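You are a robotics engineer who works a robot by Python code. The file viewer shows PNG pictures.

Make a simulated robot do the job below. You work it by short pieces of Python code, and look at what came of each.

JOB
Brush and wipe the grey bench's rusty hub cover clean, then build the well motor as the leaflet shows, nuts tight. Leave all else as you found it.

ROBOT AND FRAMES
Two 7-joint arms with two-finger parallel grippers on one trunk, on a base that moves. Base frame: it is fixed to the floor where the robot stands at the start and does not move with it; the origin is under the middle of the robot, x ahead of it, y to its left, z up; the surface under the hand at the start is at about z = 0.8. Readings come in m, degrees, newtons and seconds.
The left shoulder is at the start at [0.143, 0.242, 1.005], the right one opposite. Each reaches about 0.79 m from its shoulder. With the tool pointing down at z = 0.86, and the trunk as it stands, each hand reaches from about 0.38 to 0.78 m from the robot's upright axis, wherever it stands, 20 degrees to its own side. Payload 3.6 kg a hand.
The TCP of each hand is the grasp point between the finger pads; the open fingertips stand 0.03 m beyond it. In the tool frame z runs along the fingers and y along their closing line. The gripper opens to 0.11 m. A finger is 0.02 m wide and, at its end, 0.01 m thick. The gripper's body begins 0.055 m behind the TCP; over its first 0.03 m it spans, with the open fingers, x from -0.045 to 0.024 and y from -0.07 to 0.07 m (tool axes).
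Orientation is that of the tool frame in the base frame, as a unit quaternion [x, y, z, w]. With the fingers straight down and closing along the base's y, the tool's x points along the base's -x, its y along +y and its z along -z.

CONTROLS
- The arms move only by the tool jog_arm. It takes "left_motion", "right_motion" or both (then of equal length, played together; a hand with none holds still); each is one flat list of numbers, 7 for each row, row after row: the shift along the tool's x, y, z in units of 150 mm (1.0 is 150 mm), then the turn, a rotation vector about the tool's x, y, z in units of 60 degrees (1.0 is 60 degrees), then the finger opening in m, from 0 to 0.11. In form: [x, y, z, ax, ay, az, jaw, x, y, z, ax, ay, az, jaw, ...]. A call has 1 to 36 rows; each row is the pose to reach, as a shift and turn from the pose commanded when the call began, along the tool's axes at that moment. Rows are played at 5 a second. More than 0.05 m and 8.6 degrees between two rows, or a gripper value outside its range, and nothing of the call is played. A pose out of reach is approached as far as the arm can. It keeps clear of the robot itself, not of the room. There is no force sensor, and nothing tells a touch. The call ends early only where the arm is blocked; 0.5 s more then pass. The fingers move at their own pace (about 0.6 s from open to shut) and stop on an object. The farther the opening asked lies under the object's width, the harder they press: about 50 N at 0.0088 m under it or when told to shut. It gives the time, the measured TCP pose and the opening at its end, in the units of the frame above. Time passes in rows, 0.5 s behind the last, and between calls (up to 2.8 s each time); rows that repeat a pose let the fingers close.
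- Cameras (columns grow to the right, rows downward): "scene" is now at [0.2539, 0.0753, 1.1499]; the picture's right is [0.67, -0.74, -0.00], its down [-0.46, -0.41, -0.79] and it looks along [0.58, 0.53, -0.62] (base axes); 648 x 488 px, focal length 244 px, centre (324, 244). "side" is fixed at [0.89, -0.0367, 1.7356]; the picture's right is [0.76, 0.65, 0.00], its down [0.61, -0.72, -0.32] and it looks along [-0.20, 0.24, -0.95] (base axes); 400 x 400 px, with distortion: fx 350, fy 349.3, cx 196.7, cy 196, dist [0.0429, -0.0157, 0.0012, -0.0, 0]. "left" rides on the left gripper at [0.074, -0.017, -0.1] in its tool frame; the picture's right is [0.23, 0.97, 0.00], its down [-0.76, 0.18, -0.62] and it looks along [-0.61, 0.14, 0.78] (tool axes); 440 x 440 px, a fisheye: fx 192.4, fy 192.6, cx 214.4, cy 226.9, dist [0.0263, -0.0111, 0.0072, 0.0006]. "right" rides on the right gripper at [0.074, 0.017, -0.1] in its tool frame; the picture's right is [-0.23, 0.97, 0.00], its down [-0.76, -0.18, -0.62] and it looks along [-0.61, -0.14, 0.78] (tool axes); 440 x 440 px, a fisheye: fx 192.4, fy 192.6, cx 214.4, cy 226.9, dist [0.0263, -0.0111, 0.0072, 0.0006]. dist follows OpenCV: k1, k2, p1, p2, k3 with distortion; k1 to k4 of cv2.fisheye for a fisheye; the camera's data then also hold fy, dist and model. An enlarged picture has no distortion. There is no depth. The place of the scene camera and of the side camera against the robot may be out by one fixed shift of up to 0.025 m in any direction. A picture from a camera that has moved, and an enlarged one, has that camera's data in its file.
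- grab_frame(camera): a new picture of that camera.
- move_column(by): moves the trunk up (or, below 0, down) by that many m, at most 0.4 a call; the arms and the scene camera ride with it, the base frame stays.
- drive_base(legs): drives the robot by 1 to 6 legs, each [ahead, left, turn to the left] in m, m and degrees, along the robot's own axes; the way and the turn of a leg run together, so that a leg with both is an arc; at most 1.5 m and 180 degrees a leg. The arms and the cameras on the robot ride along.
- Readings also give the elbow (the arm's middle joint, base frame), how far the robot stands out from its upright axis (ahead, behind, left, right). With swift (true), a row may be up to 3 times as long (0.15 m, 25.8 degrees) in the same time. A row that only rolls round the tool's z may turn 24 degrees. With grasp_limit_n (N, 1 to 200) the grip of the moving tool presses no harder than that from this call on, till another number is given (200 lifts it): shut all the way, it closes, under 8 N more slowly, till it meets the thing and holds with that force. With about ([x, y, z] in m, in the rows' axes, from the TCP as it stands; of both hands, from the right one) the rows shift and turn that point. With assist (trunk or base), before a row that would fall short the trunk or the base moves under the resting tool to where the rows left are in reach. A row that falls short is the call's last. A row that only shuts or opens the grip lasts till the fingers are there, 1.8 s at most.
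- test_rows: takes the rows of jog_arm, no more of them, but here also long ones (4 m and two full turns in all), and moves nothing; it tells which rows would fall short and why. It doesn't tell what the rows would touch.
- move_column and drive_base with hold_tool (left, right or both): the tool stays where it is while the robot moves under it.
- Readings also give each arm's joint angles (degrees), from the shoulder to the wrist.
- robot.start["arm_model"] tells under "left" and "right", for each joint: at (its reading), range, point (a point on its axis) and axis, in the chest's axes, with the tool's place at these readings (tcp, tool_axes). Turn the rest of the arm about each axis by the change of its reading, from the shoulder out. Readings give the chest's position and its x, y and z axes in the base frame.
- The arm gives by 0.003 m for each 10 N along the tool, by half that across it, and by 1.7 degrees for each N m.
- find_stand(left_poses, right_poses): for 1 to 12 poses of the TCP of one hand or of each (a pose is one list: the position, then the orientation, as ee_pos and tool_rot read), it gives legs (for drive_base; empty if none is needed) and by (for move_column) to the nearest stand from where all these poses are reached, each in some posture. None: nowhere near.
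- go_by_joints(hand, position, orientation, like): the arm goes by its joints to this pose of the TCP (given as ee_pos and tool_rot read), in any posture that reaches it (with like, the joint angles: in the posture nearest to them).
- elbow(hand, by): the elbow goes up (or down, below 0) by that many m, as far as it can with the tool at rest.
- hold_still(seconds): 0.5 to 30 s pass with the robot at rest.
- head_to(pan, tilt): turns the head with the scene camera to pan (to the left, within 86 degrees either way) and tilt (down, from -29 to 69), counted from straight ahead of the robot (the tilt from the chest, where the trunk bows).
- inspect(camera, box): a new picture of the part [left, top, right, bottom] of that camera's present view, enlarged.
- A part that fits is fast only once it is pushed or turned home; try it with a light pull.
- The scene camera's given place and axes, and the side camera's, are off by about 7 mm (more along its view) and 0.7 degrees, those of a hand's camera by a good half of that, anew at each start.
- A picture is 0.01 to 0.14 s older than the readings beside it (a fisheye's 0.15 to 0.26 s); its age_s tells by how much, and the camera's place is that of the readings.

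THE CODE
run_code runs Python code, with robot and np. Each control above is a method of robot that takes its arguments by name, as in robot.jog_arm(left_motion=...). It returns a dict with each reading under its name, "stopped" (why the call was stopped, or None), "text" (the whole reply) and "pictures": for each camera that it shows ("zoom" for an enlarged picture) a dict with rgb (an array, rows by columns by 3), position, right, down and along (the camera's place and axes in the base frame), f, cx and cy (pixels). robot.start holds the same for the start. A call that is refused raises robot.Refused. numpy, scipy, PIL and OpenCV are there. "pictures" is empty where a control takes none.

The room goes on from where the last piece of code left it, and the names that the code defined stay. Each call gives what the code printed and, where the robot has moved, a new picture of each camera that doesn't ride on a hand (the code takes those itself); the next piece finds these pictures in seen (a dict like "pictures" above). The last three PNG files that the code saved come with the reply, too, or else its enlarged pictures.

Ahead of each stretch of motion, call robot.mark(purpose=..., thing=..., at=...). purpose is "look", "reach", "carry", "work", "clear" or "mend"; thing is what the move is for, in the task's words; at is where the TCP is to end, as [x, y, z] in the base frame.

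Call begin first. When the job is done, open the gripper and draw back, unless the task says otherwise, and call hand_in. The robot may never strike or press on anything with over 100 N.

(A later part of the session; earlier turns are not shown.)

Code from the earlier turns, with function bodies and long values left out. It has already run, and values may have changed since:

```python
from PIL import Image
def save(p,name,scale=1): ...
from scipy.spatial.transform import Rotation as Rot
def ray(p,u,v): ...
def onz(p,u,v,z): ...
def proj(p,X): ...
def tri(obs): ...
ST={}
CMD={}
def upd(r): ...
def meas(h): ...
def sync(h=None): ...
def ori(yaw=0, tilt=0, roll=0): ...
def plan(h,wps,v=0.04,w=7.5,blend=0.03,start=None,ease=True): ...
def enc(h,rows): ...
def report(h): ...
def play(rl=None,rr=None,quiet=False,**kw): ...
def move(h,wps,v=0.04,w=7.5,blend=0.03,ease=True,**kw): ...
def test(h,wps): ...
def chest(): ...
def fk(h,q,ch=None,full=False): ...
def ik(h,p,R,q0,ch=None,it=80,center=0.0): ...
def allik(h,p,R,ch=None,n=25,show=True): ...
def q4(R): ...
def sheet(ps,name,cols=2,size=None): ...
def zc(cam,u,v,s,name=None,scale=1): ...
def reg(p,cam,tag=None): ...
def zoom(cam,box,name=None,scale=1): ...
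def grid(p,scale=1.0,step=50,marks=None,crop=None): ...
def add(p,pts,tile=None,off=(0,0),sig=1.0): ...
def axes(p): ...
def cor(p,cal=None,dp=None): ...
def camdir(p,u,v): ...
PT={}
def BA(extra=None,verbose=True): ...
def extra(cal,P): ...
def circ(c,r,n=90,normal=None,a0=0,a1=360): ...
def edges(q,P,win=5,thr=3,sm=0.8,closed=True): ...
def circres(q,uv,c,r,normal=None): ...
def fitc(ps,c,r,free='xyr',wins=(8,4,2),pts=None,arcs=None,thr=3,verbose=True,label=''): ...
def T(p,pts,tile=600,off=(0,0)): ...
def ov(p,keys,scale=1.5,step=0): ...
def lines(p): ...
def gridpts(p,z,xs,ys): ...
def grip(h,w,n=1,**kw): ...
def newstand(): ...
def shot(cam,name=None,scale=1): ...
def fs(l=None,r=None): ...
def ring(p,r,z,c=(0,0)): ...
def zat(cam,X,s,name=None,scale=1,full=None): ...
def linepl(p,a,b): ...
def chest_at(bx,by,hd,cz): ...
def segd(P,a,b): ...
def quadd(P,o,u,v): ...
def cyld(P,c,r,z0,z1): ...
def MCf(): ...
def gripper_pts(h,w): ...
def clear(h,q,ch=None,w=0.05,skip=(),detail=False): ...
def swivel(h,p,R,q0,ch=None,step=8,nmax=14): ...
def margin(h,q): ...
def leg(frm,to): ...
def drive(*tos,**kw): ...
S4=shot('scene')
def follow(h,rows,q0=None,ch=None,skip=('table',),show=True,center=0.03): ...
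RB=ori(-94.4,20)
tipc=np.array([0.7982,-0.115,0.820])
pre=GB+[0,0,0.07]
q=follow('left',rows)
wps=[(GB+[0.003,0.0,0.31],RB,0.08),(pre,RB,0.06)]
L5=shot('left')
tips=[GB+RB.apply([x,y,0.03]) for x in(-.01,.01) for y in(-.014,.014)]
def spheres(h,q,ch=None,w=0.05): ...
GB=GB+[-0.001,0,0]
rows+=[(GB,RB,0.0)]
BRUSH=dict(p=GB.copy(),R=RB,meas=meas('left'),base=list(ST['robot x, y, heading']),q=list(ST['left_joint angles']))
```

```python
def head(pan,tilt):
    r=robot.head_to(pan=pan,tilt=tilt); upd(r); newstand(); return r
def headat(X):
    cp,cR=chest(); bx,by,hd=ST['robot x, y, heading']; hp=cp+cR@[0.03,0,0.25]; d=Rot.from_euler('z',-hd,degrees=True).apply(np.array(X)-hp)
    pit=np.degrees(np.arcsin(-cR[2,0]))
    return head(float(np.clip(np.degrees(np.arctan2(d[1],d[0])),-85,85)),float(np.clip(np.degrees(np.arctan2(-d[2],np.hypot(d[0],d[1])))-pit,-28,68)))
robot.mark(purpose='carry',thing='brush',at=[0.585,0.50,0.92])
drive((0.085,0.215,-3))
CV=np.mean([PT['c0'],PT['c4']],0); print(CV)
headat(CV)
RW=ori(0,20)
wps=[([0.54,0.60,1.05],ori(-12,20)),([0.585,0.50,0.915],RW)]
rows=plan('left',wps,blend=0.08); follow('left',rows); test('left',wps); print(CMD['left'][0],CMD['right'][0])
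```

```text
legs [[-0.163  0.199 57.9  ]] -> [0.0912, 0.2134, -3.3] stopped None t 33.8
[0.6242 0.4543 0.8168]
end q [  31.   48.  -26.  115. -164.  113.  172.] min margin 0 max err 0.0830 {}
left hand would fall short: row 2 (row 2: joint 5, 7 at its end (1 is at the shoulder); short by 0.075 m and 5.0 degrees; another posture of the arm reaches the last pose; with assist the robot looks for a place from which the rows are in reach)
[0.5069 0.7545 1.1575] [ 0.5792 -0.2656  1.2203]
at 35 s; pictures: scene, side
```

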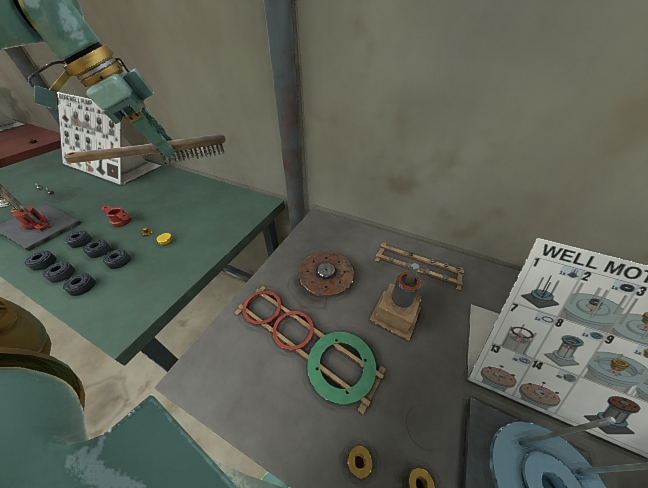

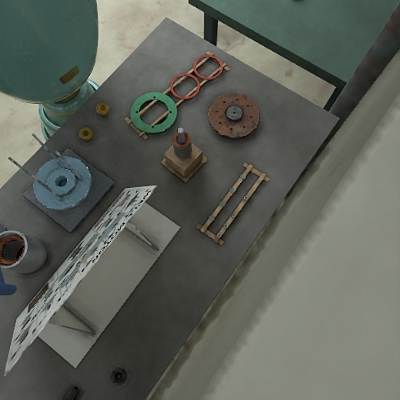

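```python
S5=shot('scene'); pb=zc('scene',185,145,108); REF_S=zat('scene',CV,80,full=S5); REF_D=zc('side',233,115,66)
tp,tR=meas('left')
def tool(X): return tp+tR.apply(X)
# bristle plane: at pick-up the bristles stood on the bench
mp,mR=BRUSH['meas']
def brushpt(s,lat,z): # s along the brush from the TCP, height z above the bench at pick-up
    d=Rot.from_euler('z',-94.4,degrees=True); X=np.array([mp[0],mp[1],0.801+z])+d.apply([s,lat,0]); return mR.inv().apply(X-mp)
m=[proj(cor(pb),[tool(brushpt(s,l,0)) for s in np.arange(0,0.121,0.02) for l in(-0.012,0.012)]),(proj(cor(pb),[tool([x,y,0.03]) for x in(-.01,.01) for y in(-.025,-.015)]),(255,255,0))]
sheet([grid(pb,1.2,0,m),grid(REF_S,1.2,0)],'z1.png',2)
for yaw in(-20,-35,-50,-70,-90):
    R=ori(yaw,20); d=Rot.from_euler('z',yaw,degrees=True); ok=[]
    pts=[([0.54,0.62,1.05],ori((yaw-36)/2,20))]+[(np.r_[CV[:2],0.865]+d.apply([s-0.05,l,0]),R) for s,l in((0,0.06),(0.09,0.06),(0.09,-0.06),(-0.09,-0.06),(-0.09,0.06))]
    print(yaw,end=' '); test('left',pts); follow('left',plan('left',pts))
```

```text
-20 left hand would fall short: row 4, 5, 6 (row 4: joint 5, 7 at its end (1 is at the shoulder); short by 0.029 m and 0.0 degrees; another posture of the arm reaches the last pose; with assist the robot looks for a place from which the rows are in reach)
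end q [   1.   57.   -7.  119. -156.   90.  165.] min margin 0 max err 0.0737 {'rotor': (0.04, 0.124)}
-35 every row is in reach
end q [  15.   69.  -24.  108. -133.   74.  152.] min margin 0 max err 0.0015 {'rotor': (0.051, 0.139)}
-50 every row is in reach
end q [  32.   67.  -37.   94. -123.   76.  127.] min margin 14 max err 0.0000 {'rotor': (0.07, 0.155)}
-70 every row is in reach
end q [  50.   57.  -47.   72. -121.   88.   91.] min margin 24 max err 0.0000 {}
-90 every row is in reach
end q [  67.   42.  -58.   42. -122.   98.   56.] min margin 29 max err 0.0000 {}
at 35 s; pictures: scene, side, z1.png
```

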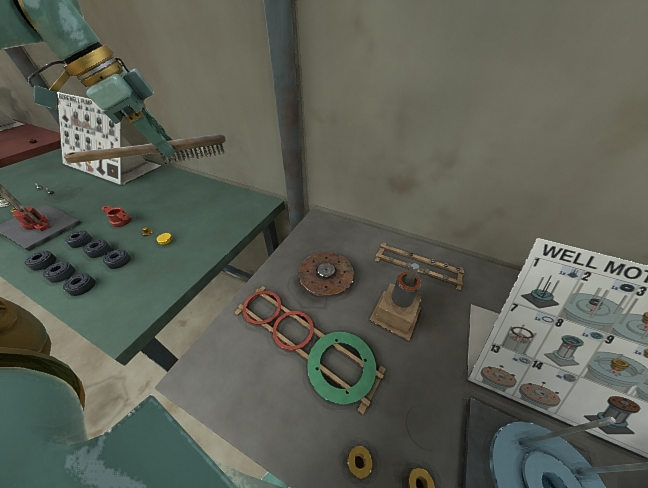

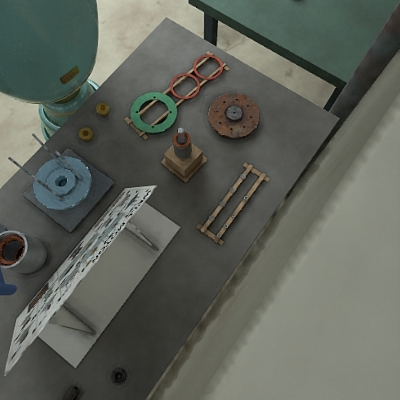

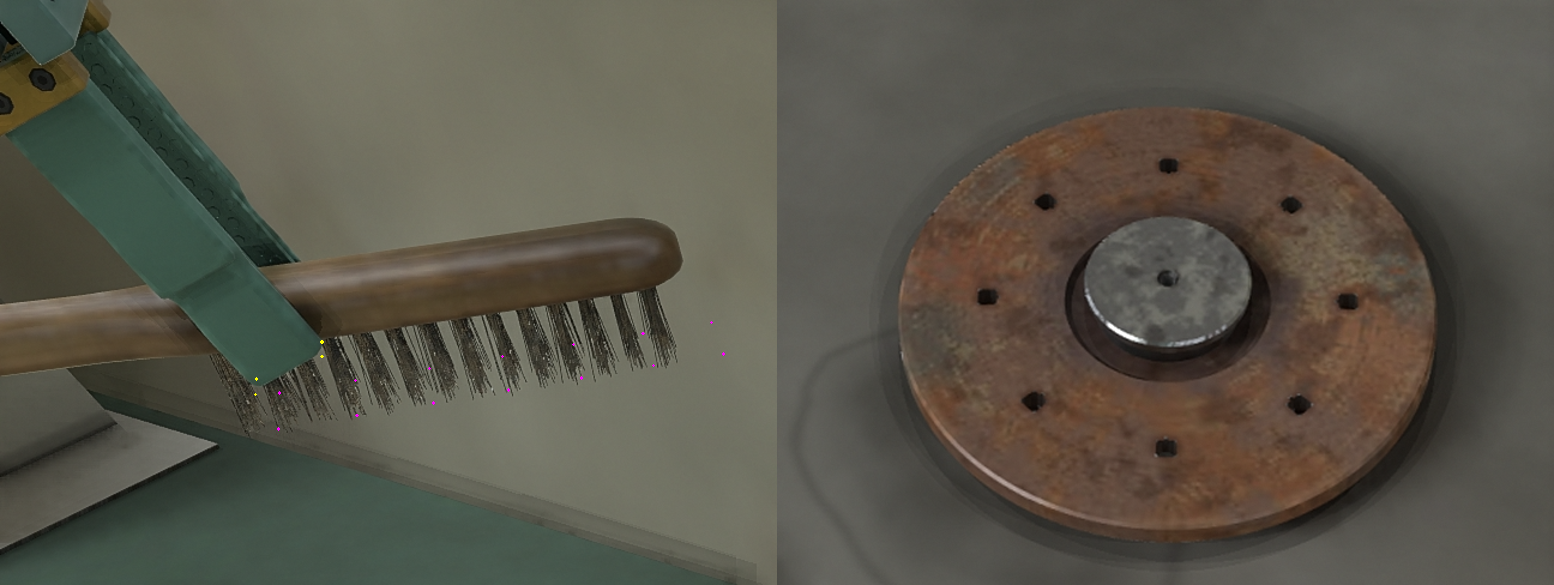

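```python
YB=-50; RW=ori(YB,20); DB=Rot.from_euler('z',YB,degrees=True); ZB=0.8626
def bp(s,l,dz=0): return np.r_[CV[:2],ZB+dz]+DB.apply([s-0.05,l,0])
wps=[([0.55,0.62,1.03],ori(-45,20)),(bp(-0.01,0.041,0.03),RW)]
rows=plan('left',wps,blend=0.08); follow('left',rows)
rows+=[(bp(-0.01,0.041,d),RW,0.0) for d in(0.012,0.004,-0.0025)]
play(rl=rows)
robot.mark(purpose='work',thing='hub cover',at=list(bp(0,0.041)))
def scrub(path,dz=-0.0025,v=0.025):
    rows=[]; cur=CMD['left']
    for s,l in path:
        r_=plan('left',[(bp(s,l,dz),RW)],v=v,start=cur,ease=False); rows+=r_; cur=r_[-1][:2]
    return rows
play(rl=scrub([(0.035,0.041),(-0.035,0.041),(0.035,0.041),(-0.035,0.041),(-0.01,0.041)])); newstand()
def look(n='z1.png'):
    a=zat('scene',CV,80); b=zc('side',233,115,80); sheet([grid(a,1.2,0),grid(b,1.46,0)],n,2); return a,b
a,b=look()
```

```text
end q [  42.   56.  -39.   95. -136.   89.  132.] min margin 28 max err 0.0000 {}
left t=38.5 pos [0.6185 0.5263 0.8651] err mm [ 1.5 -0.3  5. ] rot err [ 0.01 -0.07  0.05] w 0.0293 q [38.7, 52.8, -36.6, 92.1, -138.3, 87.4, 129.9]
left t=41.4 pos [0.6166 0.5265 0.8656] err mm [-0.4 -0.1  5.5] rot err [-0.01  0.19  0.12] w 0.0293 q [38.6, 53.2, -36.7, 92.4, -138.1, 87.5, 129.9]
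at 41 s; pictures: scene, side, z1.png
```

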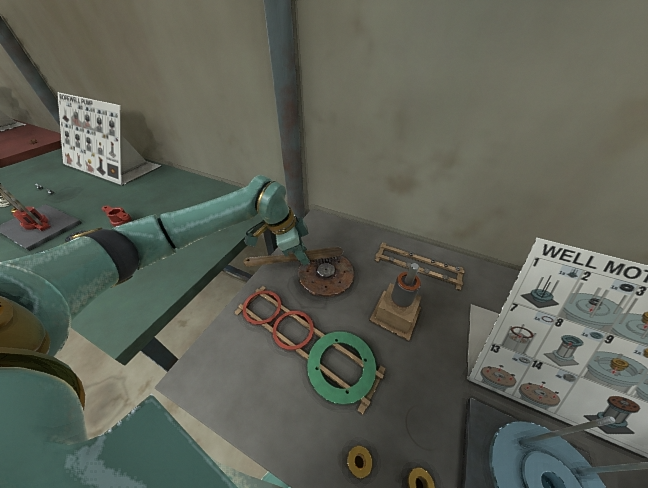

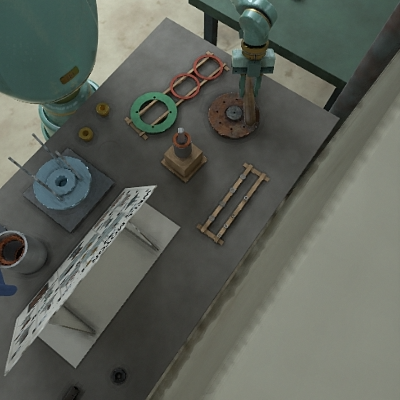

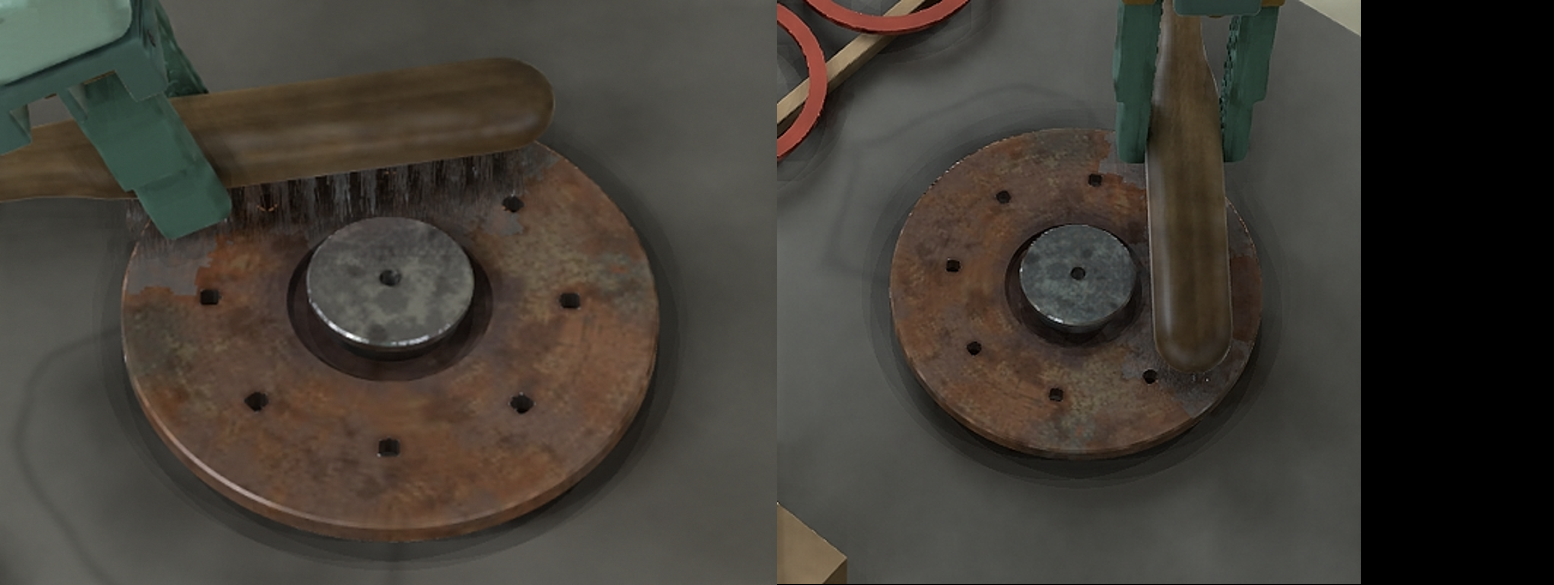

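```python
path=[(0.02,0.061),(-0.03,0.061),(0.03,0.061),(-0.03,0.061),(0.03,0.055),(0.06,0.043),(0.092,0.030),(0.115,0.02),(0.09,0.01),(0.115,0.0),(0.09,-0.01),(0.115,-0.02),(0.09,-0.032),(0.075,-0.042),(0.04,-0.042)]
rows=scrub(path,0.0); follow('left',rows)
play(rl=rows); newstand(); a,b=look()
```

```text
end q [  48.   53.  -56.  104. -141.   81.  153.] min margin 19 max err 0.0000 {'rotor': (0.058, 0.146)}
left t=49.4 pos [0.5854 0.4351 0.8663] err mm [-0.2  0.2  3.7] rot err [0.06 0.03 0.05] w 0.0293 q [38.6, 47.7, -42.3, 104.9, -149.2, 91.3, 145.3]
at 49 s; pictures: scene, side, z1.png
```

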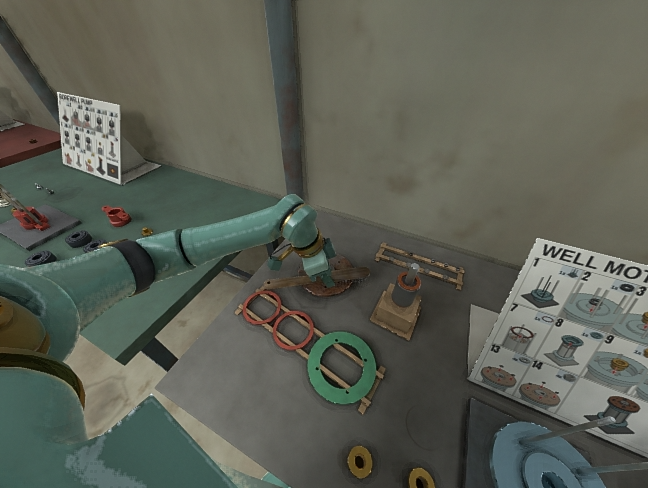

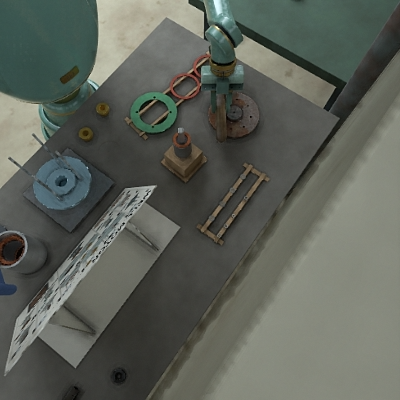

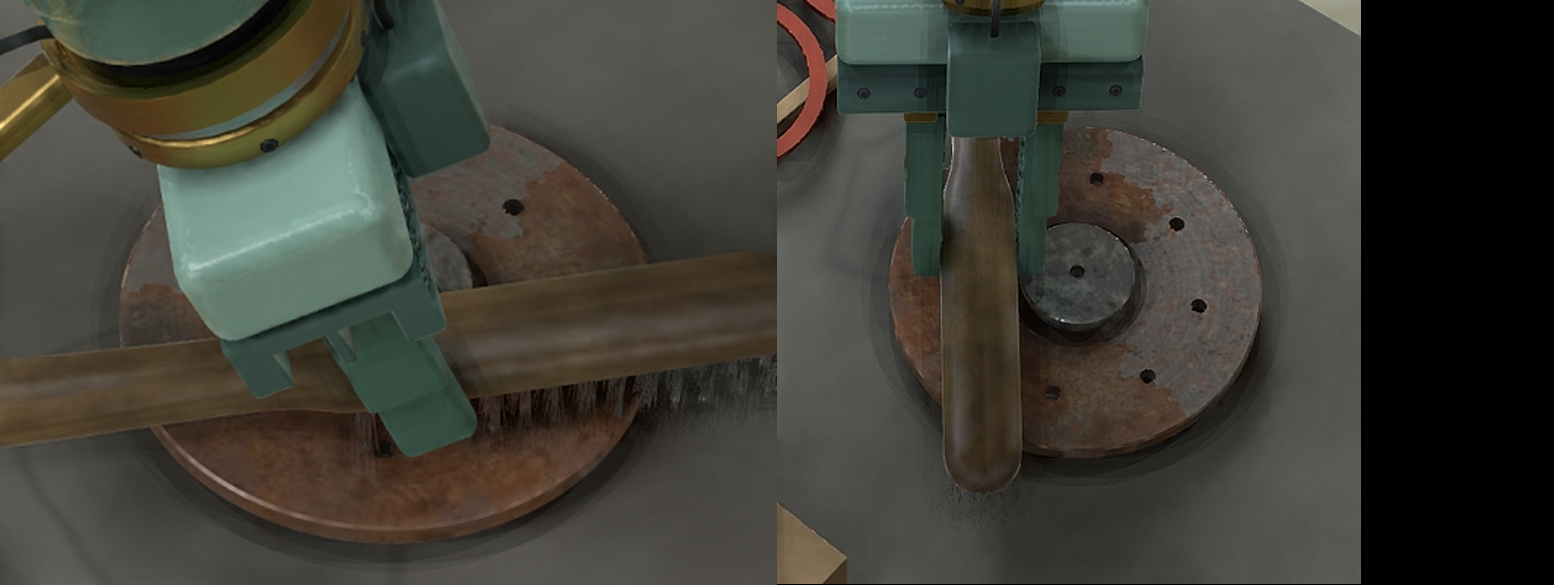

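```python
path=[(-0.03,-0.039),(0.03,-0.039)]*3+[(-0.03,-0.060),(0.03,-0.060)]*2+[(-0.03,-0.058),(0.04,-0.055),(0.087,-0.04)]+[(0.087,0.04),(0.087,-0.04)]*4+[(0.087,0.04)]+[(-0.03,0.039),(0.03,0.039)]*2+[(-0.03,0.039)]
rows=scrub(path,-0.001,v=0.03); follow('left',rows); print(len(rows))
play(rl=rows); newstand(); a,b=look()
```

```text
end q [  48.   62.  -55.   94. -125.   74.  137.] min margin 14 max err 0.0000 {'rotor': (0.069, 0.155)}
69
left t=64.1 pos [0.6027 0.5407 0.8646] err mm [0.  0.1 3. ] rot err [0.19 0.09 0.16] w 0.0293 q [35.4, 56.1, -35.0, 95.0, -136.4, 86.0, 130.2]
at 64 s; pictures: scene, side, z1.png
```

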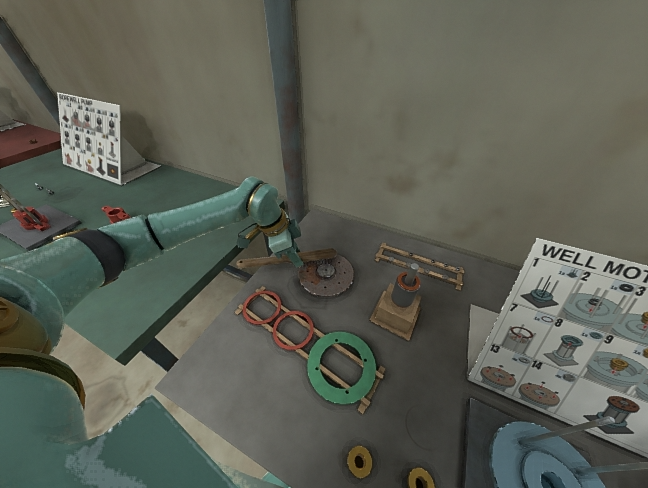

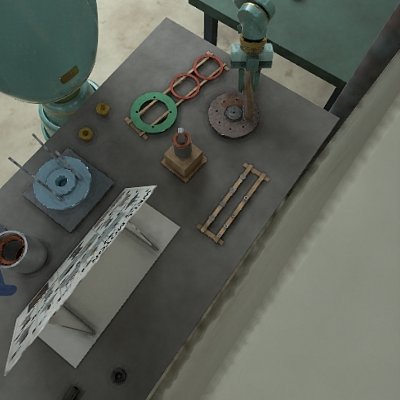

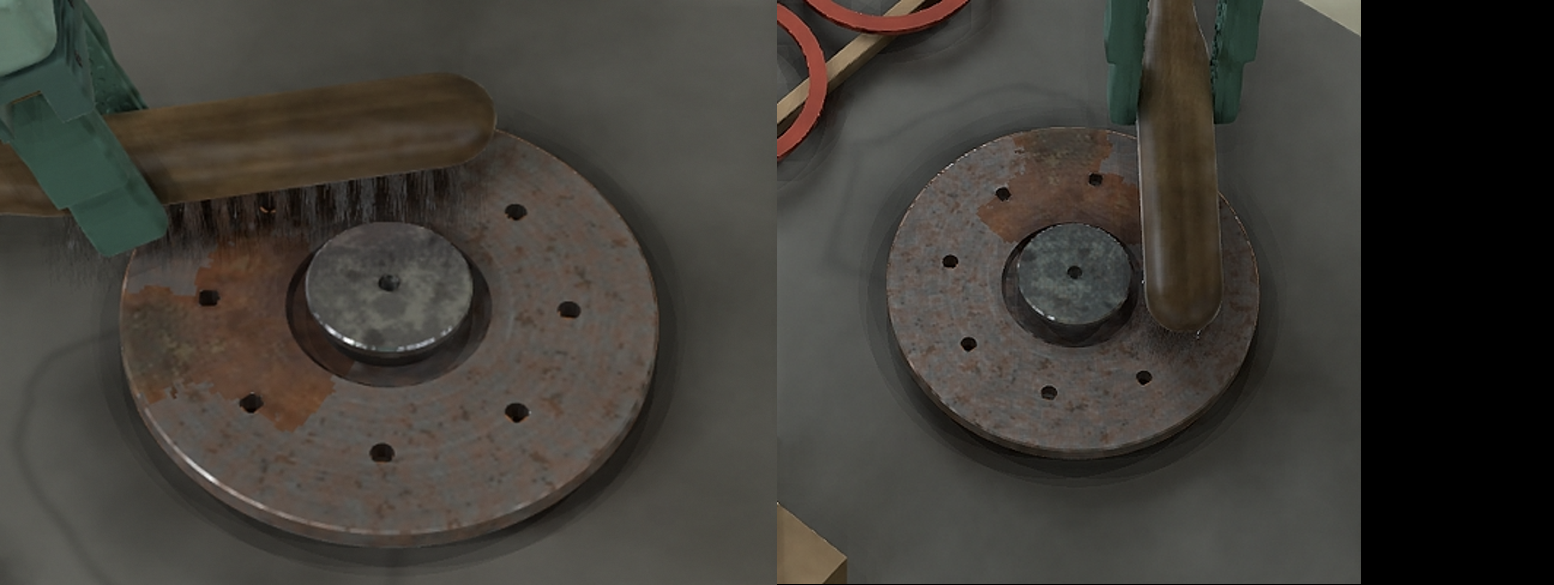

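```python
k=fitc([a,b],[CV[0],CV[1],0.8255],0.0233,'xyz',(8,4,2),label='knob'); CV[:2]=k[0][:2]
path=[(-0.06,0.041),(-0.086,0.04)]+[(-0.086,-0.045),(-0.086,0.04)]*4+[(-0.086,-0.045)]
rows=scrub(path,-0.001,v=0.03); follow('left',rows); print(len(rows))
play(rl=rows); newstand(); a,b=look()
```

```text
knob c [0.6221 0.4538 0.8239] dia 0.0466  n [120, 117] med px 0.37 inl 0.87
end q [  15.   71.  -30.  118. -133.   72.  148.] min margin 24 max err 0.0000 {}
30
left t=71.2 pos [0.5008 0.5287 0.8637] err mm [ 0.6 -0.4  2.1] rot err [ 0.06 -0.49  0.07] w 0.0293 q [11.4, 69.1, -24.8, 118.1, -134.9, 74.5, 146.7]
at 71 s; pictures: scene, side, z1.png
```

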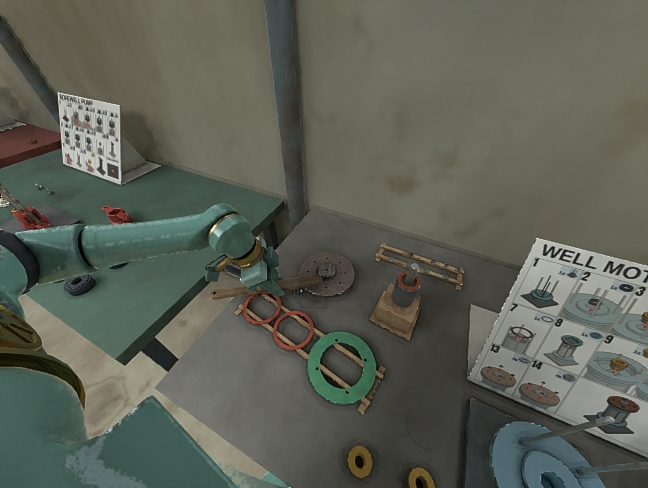

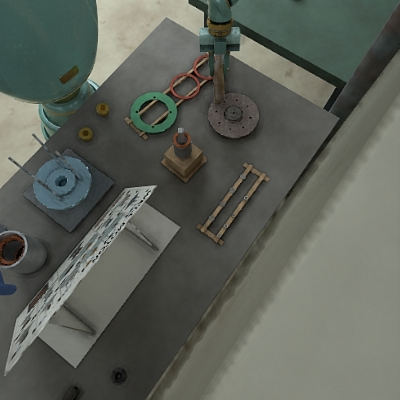

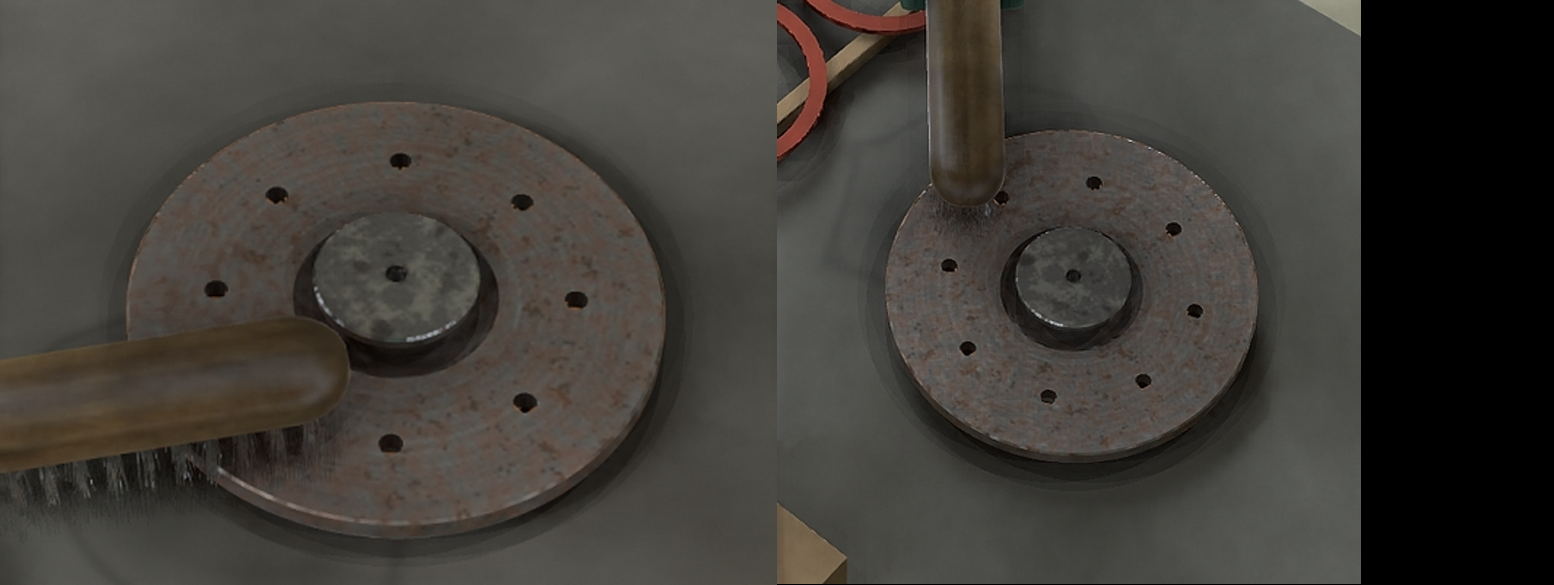

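```python
def rf(p,base=None):
    bx,by,hd=base or ST['robot x, y, heading']; return np.array([bx,by,0])+Rot.from_euler('z',hd,degrees=True).apply(p)
def torf(p,base=None):
    bx,by,hd=base or ST['robot x, y, heading']; return Rot.from_euler('z',-hd,degrees=True).apply(np.array(p)-[bx,by,0])
def hdg(): return ST['robot x, y, heading'][2]
o,d=ray(cor(S4),437,310); tp=np.array([-0.0237,-0.7021]); t=(tp-o[:2])@d[:2]/(d[:2]@d[:2]); print('cloth bottom',o+t*d)
WS=(0.095,0.19,50)
lw=[(CMD['left'][0]+[0,0,0.08],RW),(rf([0.387,0.565,1.165]),ori(hdg()-33.4,20))]
tgt=torf([0.59,0.43,1.16],WS); print(tgt)
rw=[(rf(tgt),ori(hdg()-50))]
rl=plan('left',lw,blend=0.05); rr=plan('right',rw,v=0.035)
follow('left',rl); q=follow('right',rr); test('left',lw); test('right',rw)
ch=chest_at(*WS,1.21)
pts=[(np.r_[CV[:2]+0.06*np.array([np.cos(a),np.sin(a)]),0.85],ori(0),0) for a in np.arange(0,6.3,0.5)]
q=follow('right',plan('right',[([0.62,0.45,0.85],ori(0))],start=(np.array([0.59,0.43,1.16]),ori(0))),q,ch); follow('right',pts,q,ch)
```

```text
cloth bottom [-0.0322 -0.6985  0.9942]
[ 0.502  -0.2249  1.16  ]
end q [ 20. 119. -21.  89. -72.  85. 108.] min margin 20 max err 0.0000 {}
end q [ 125.   40. -105.   90. -107.  115. -120.] min margin 29 max err 0.0000 {}
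every row is in reach
every row is in reach
end q [  88.   36. -107.   79. -116.   79. -107.] min margin 40 max err 0.0000 {}
end q [  88.   37. -107.   68. -111.   78. -119.] min margin 37 max err 0.0000 {'leaf': (0.226, 0.071), 'rotor': (0.042, 0.077)}
at 72 s; pictures: scene, side
```

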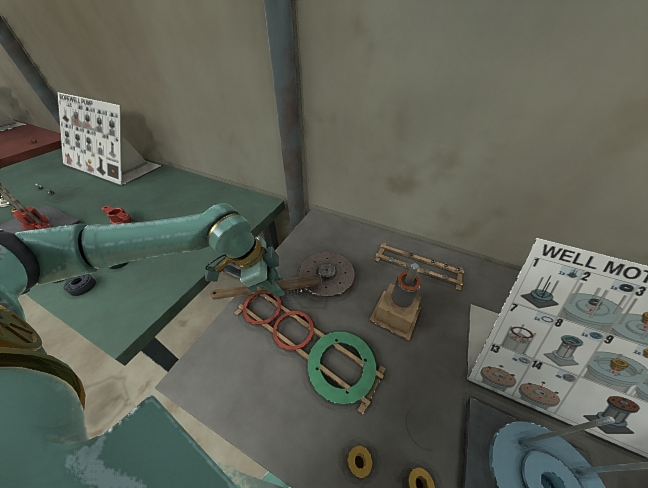

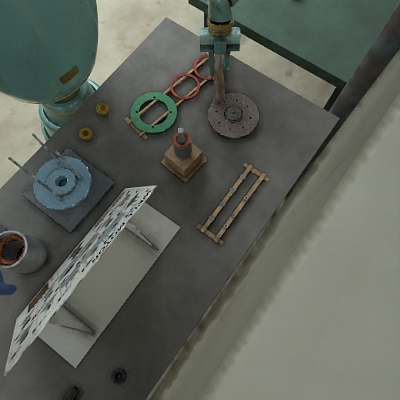

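```python
rw=[(rf([0.455,-0.2,1.245]),ori(hdg()-50))]
rr=plan('right',rw,v=0.02); follow('right',rr); t=test('right',rw)
if 'every' in t['text']:
    robot.mark(purpose='carry',thing='cloth',at=[0.66,0.50,1.05])
    play(rl=rl,rr=rr); newstand()
    L7=shot('left','l.png',2)
    a,b=look()
```

```text
end q [ 136.   38. -103.   93. -103.  125. -120.] min margin 28 max err 0.0000 {}
every row is in reach
left t=75.9 pos [0.5099 0.7573 1.1647] err mm [-0.2  2.1 -0.3] rot err [-0.02 -0.01 -0.1 ] w 0.0293 q [22.9, 117.1, -21.0, 88.9, -74.9, 86.8, 108.5]
right t=75.9 pos [ 0.5334 -0.0122  1.2473] err mm [-0.5  0.3  2.3] rot err [-0.05 -0.1   0.07] w 0.0018 q [136.1, 38.2, -102.7, 92.7, -103.5, 125.5, -120.4]
at 76 s; pictures: scene, side, l.png, z1.png
```

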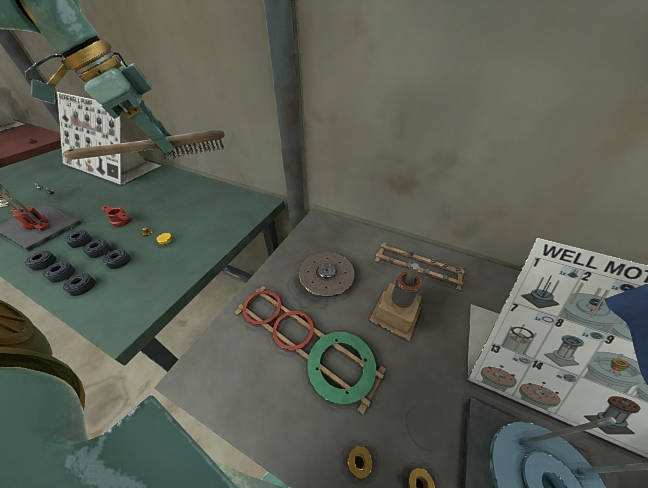

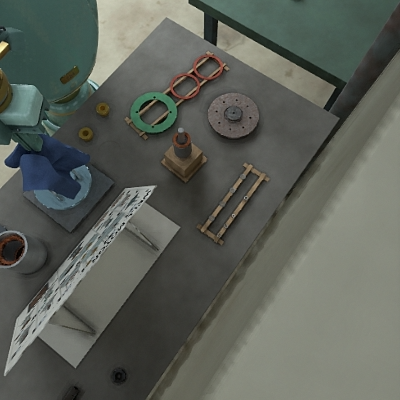

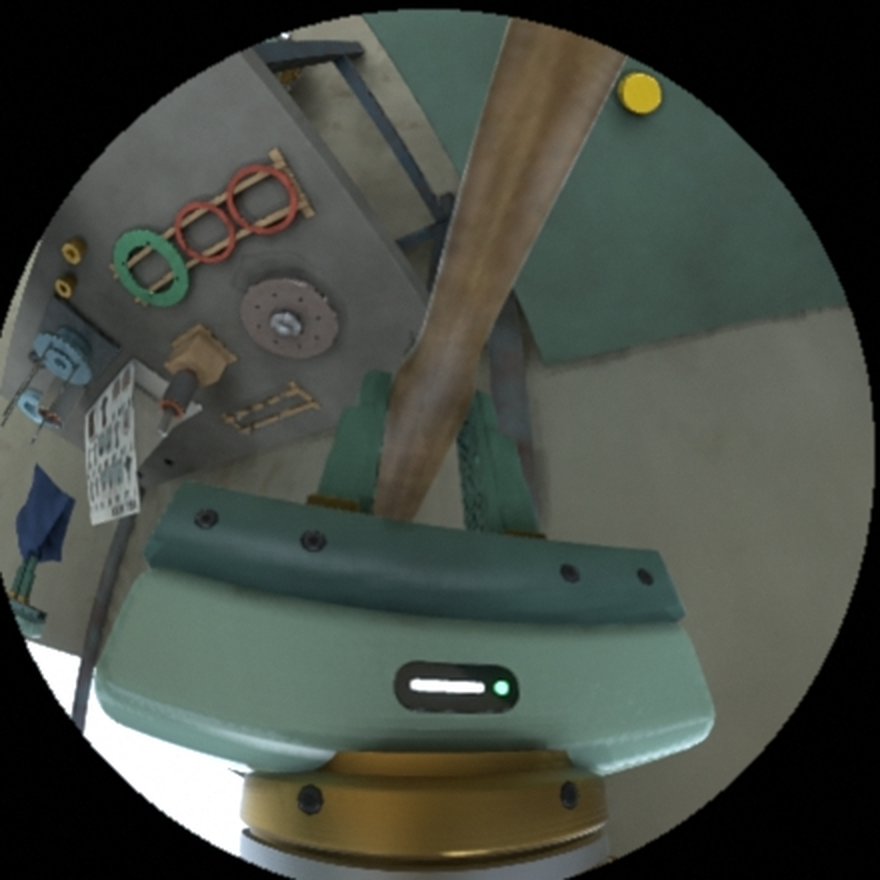

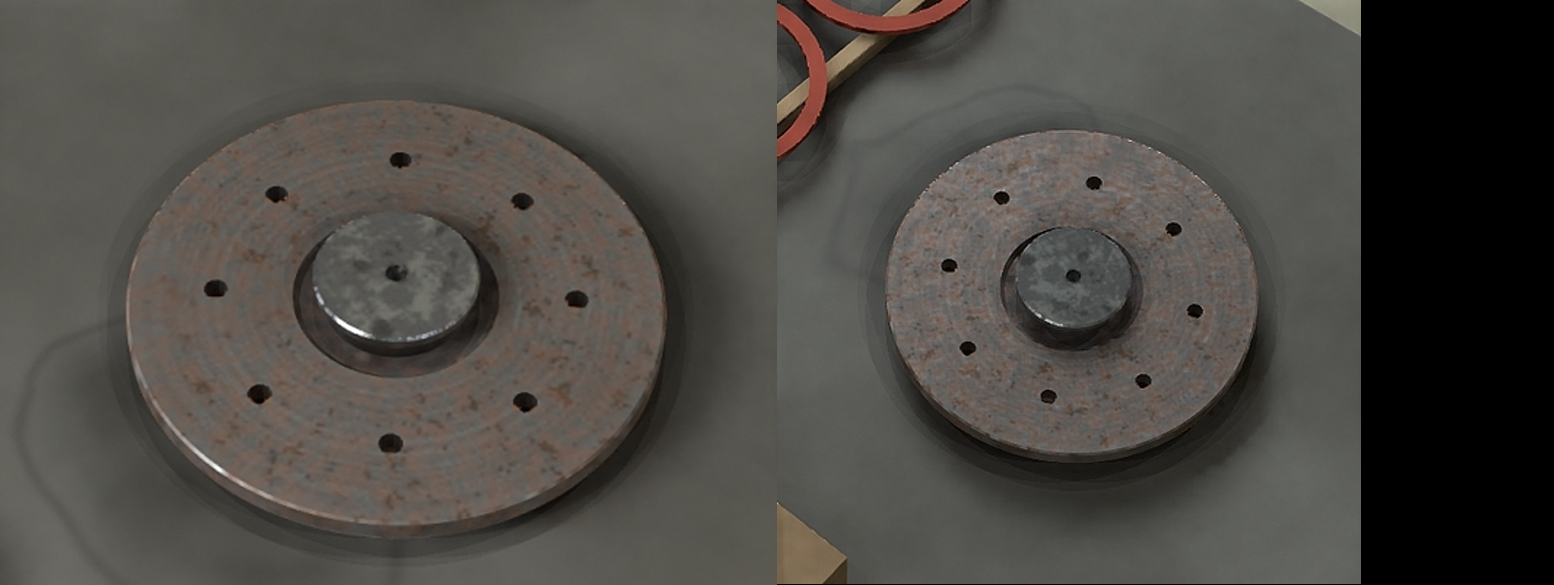

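```python
p=zoom('left',[105,5,205,75]); q=cor(p)
bx,by,_=ST['robot x, y, heading']
Image.fromarray(grid(p,2,50,[(proj(q,circ([bx,by,0.05],0.28,60)),(255,0,0)),(proj(q,circ([bx,by,0.2],0.28,60)),(255,255,0))])).save('z1.png')
l7=cor(L7); print('leg foot',onz(l7,181,24,0.0),'rear leg',onz(l7,224,101,0.15), ST['stands out'])
print('cloth tip',tri([(l7,18.5,233),(cor(shot('side')),72,200)]))
```

```text
leg foot [0.2808 0.5748 0.    ] rear leg [0.7843 0.613  0.15  ] [0.518, 0.324, 0.657, 0.484]
cloth tip (array([ 0.5177, -0.0464,  1.0406]), [0.03879033825698516, 0.03879033825698506])
at 76 s; pictures: z1.png
```

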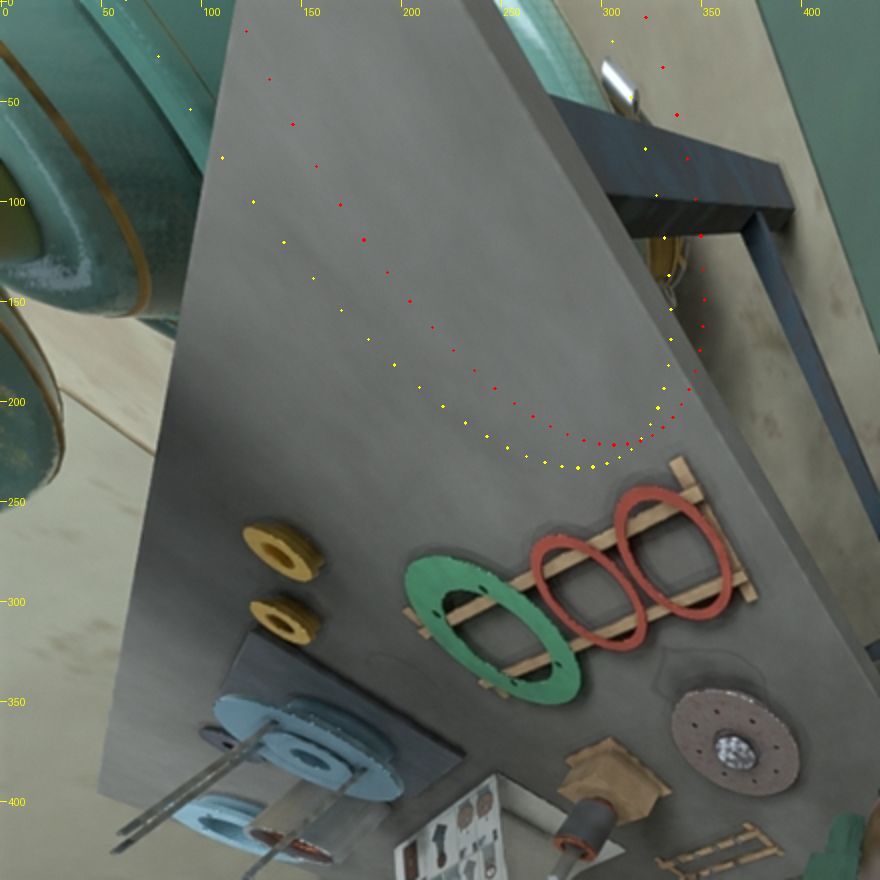

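```python
drive(WS); headat(CV)
k=fitc([a,b],[CV[0],CV[1],0.8245],0.0233,'xyz',(8,4,2),label='knob'); CV[:2]=k[0][:2]
RC=ori(0); print(CMD['right'][0])
wps=[([0.67,0.50,1.04],RC),([0.675,0.505,0.95],RC)]
rows=plan('right',wps,blend=0.06); follow('right',rows); t=test('right',wps+[([0.665,0.495,0.85],)])
if 'every' in t['text']:
    play(rr=rows); newstand()
    a=zat('scene',CV+[0.04,0.04,0.08],200); b=zc('side',240,115,170); sheet([grid(a,1.2,0),grid(b,1.46,0)],'z1.png',2)
```

```text
legs [[-0.006 -0.024 53.3  ]] -> [0.0908, 0.1891, 49.5] stopped None t 79.2
knob c [0.6227 0.4523 0.8239] dia 0.0466  n [117, 119] med px 0.36 inl 0.88
[0.5426 0.4103 1.2469]
end q [  97.   25. -106.   55. -108.   91. -129.] min margin 36 max err 0.0000 {}
every row is in reach
right t=83.7 pos [0.6751 0.5049 0.9488] err mm [ 0.1 -0.1 -1.2] rot err [ 0.    0.   -0.11] w 0.0018 q [97.4, 25.8, -106.3, 56.4, -107.9, 91.3, -128.2]
at 84 s; pictures: scene, side, z1.png
```

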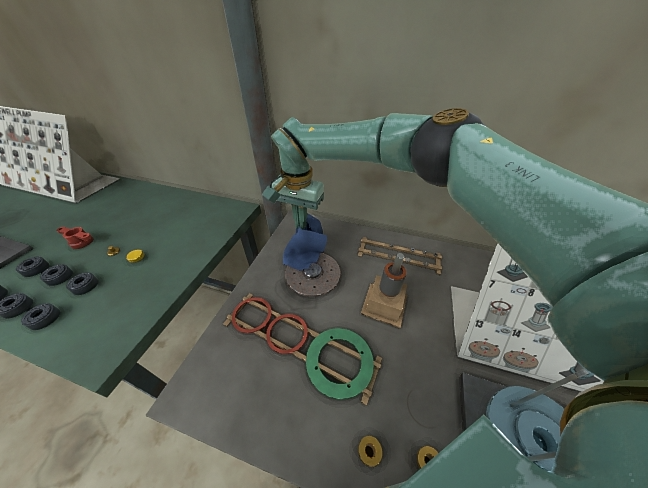

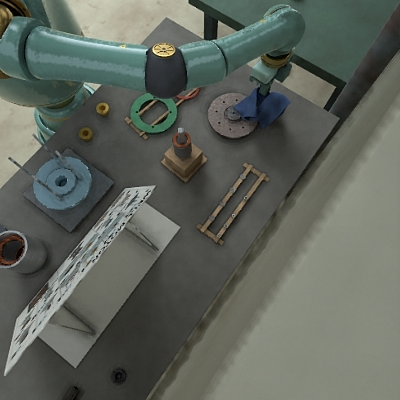

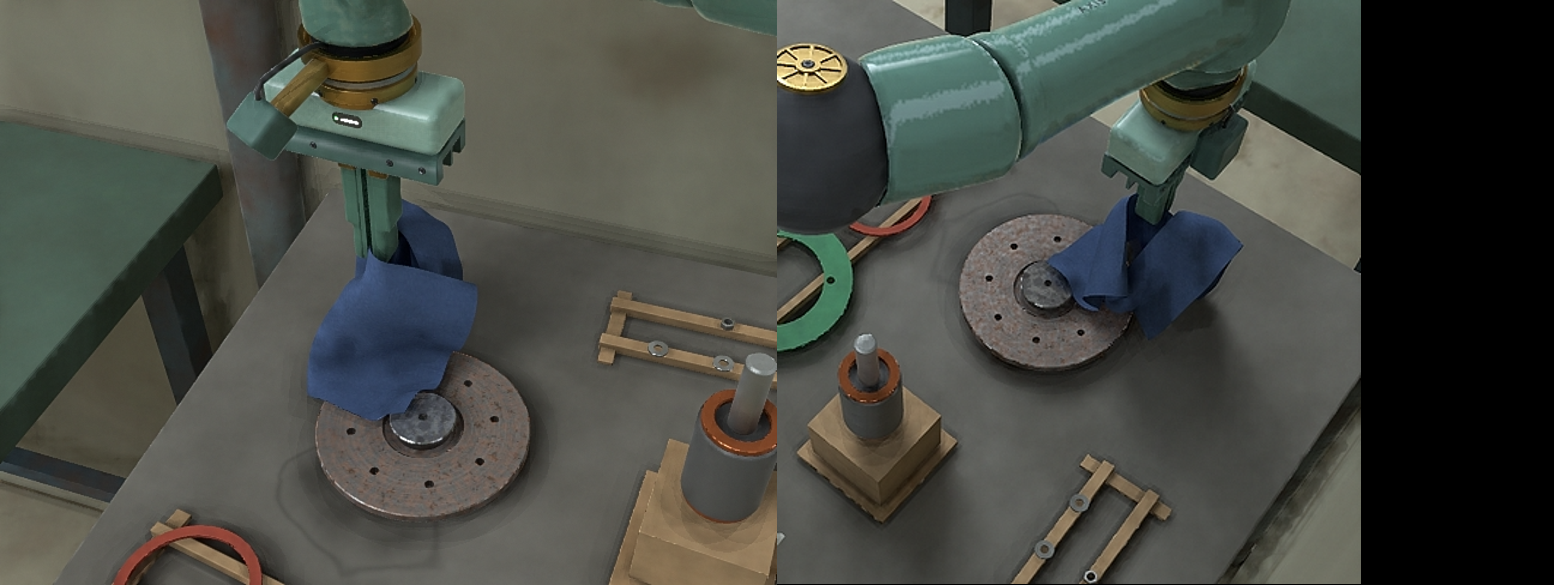

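```python
def cp(az,r,z): return np.r_[CV[:2]+r*np.array([np.cos(np.radians(az)),np.sin(np.radians(az))]),z]
ZW=0.8475
rows=plan('right',[(cp(45,0.054,0.865),RC)],v=0.025)+[(cp(45,0.054,z),RC,0) for z in(0.854,ZW)]
play(rr=rows)
robot.mark(purpose='work',thing='hub cover',at=list(cp(45,0.054,ZW)))
play(rr=[(cp(a_,0.054,ZW),RC,0) for a_ in np.arange(25,-140,-20)]); newstand()
def look2():
    a=zat('scene',CV,130); b=zc('side',233,115,120); sheet([grid(a,1.2,0),grid(b,1.46,0)],'z1.png',2); return a,b
a,b=look2()
```

```text
right t=86.3 pos [0.6609 0.4896 0.8523] err mm [ 0.  -0.9  4.8] rot err [ 0.11 -0.11 -0.23] w 0.0018 q [86.6, 25.3, -105.7, 55.5, -109.3, 80.0, -122.5]
right t=88.5 pos [0.5849 0.4124 0.8513] err mm [ 0.4 -1.7  3.8] rot err [ 0.   -0.23 -0.11] w 0.0018 q [88.4, 41.2, -108.6, 92.7, -120.7, 78.1, -98.2]
at 89 s; pictures: scene, side, z1.png
```

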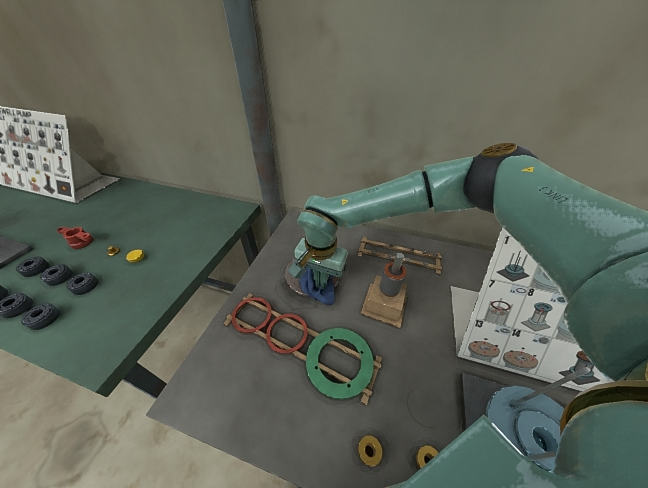

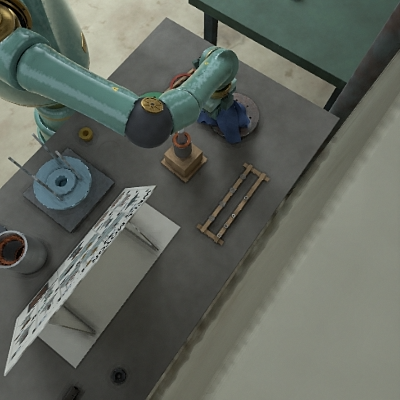

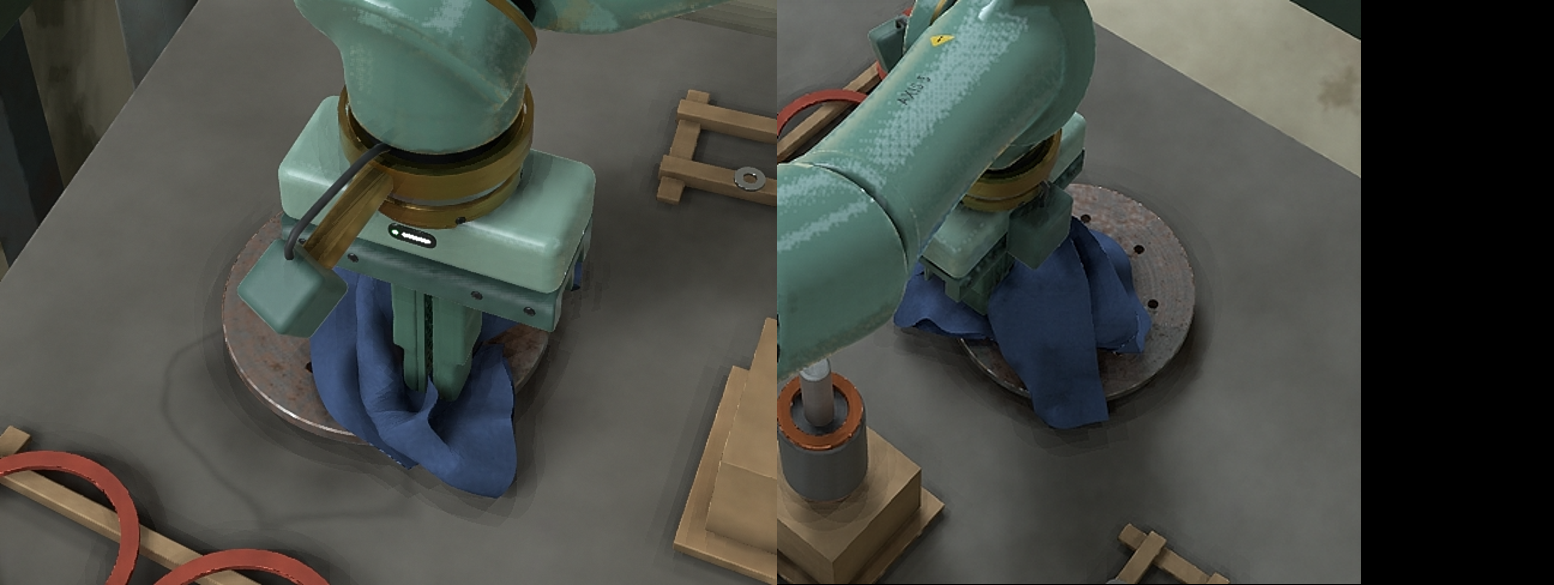

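```python
az=np.arange(-155,-155-361-360,-20); rad=np.interp(az[::-1],[-876,-700,-640,-400,-330,-155],[0.044,0.044,0.044,0.063,0.063,0.054])[::-1]
rad=np.interp(-az,[155,240,540,600,900],[0.055,0.063,0.063,0.044,0.044])
az=np.r_[az,np.arange(az[-1]-22,-1036,-22)]; rad=np.r_[rad,np.full(len(az)-len(rad),0.044)]
play(rr=[(cp(a_,r_,ZW+0.0005),RC,0) for a_,r_ in zip(az,rad)]); newstand(); print(az[-1]%360)
a,b=look2()
```

```text
right t=98.4 pos [0.6493 0.4875 0.852 ] err mm [-1.1  1.   4. ] rot err [0.34 0.11 0.11] w 0.0018 q [86.0, 27.2, -103.7, 60.3, -112.5, 80.9, -119.7]
51
at 98 s; pictures: scene, side, z1.png
```

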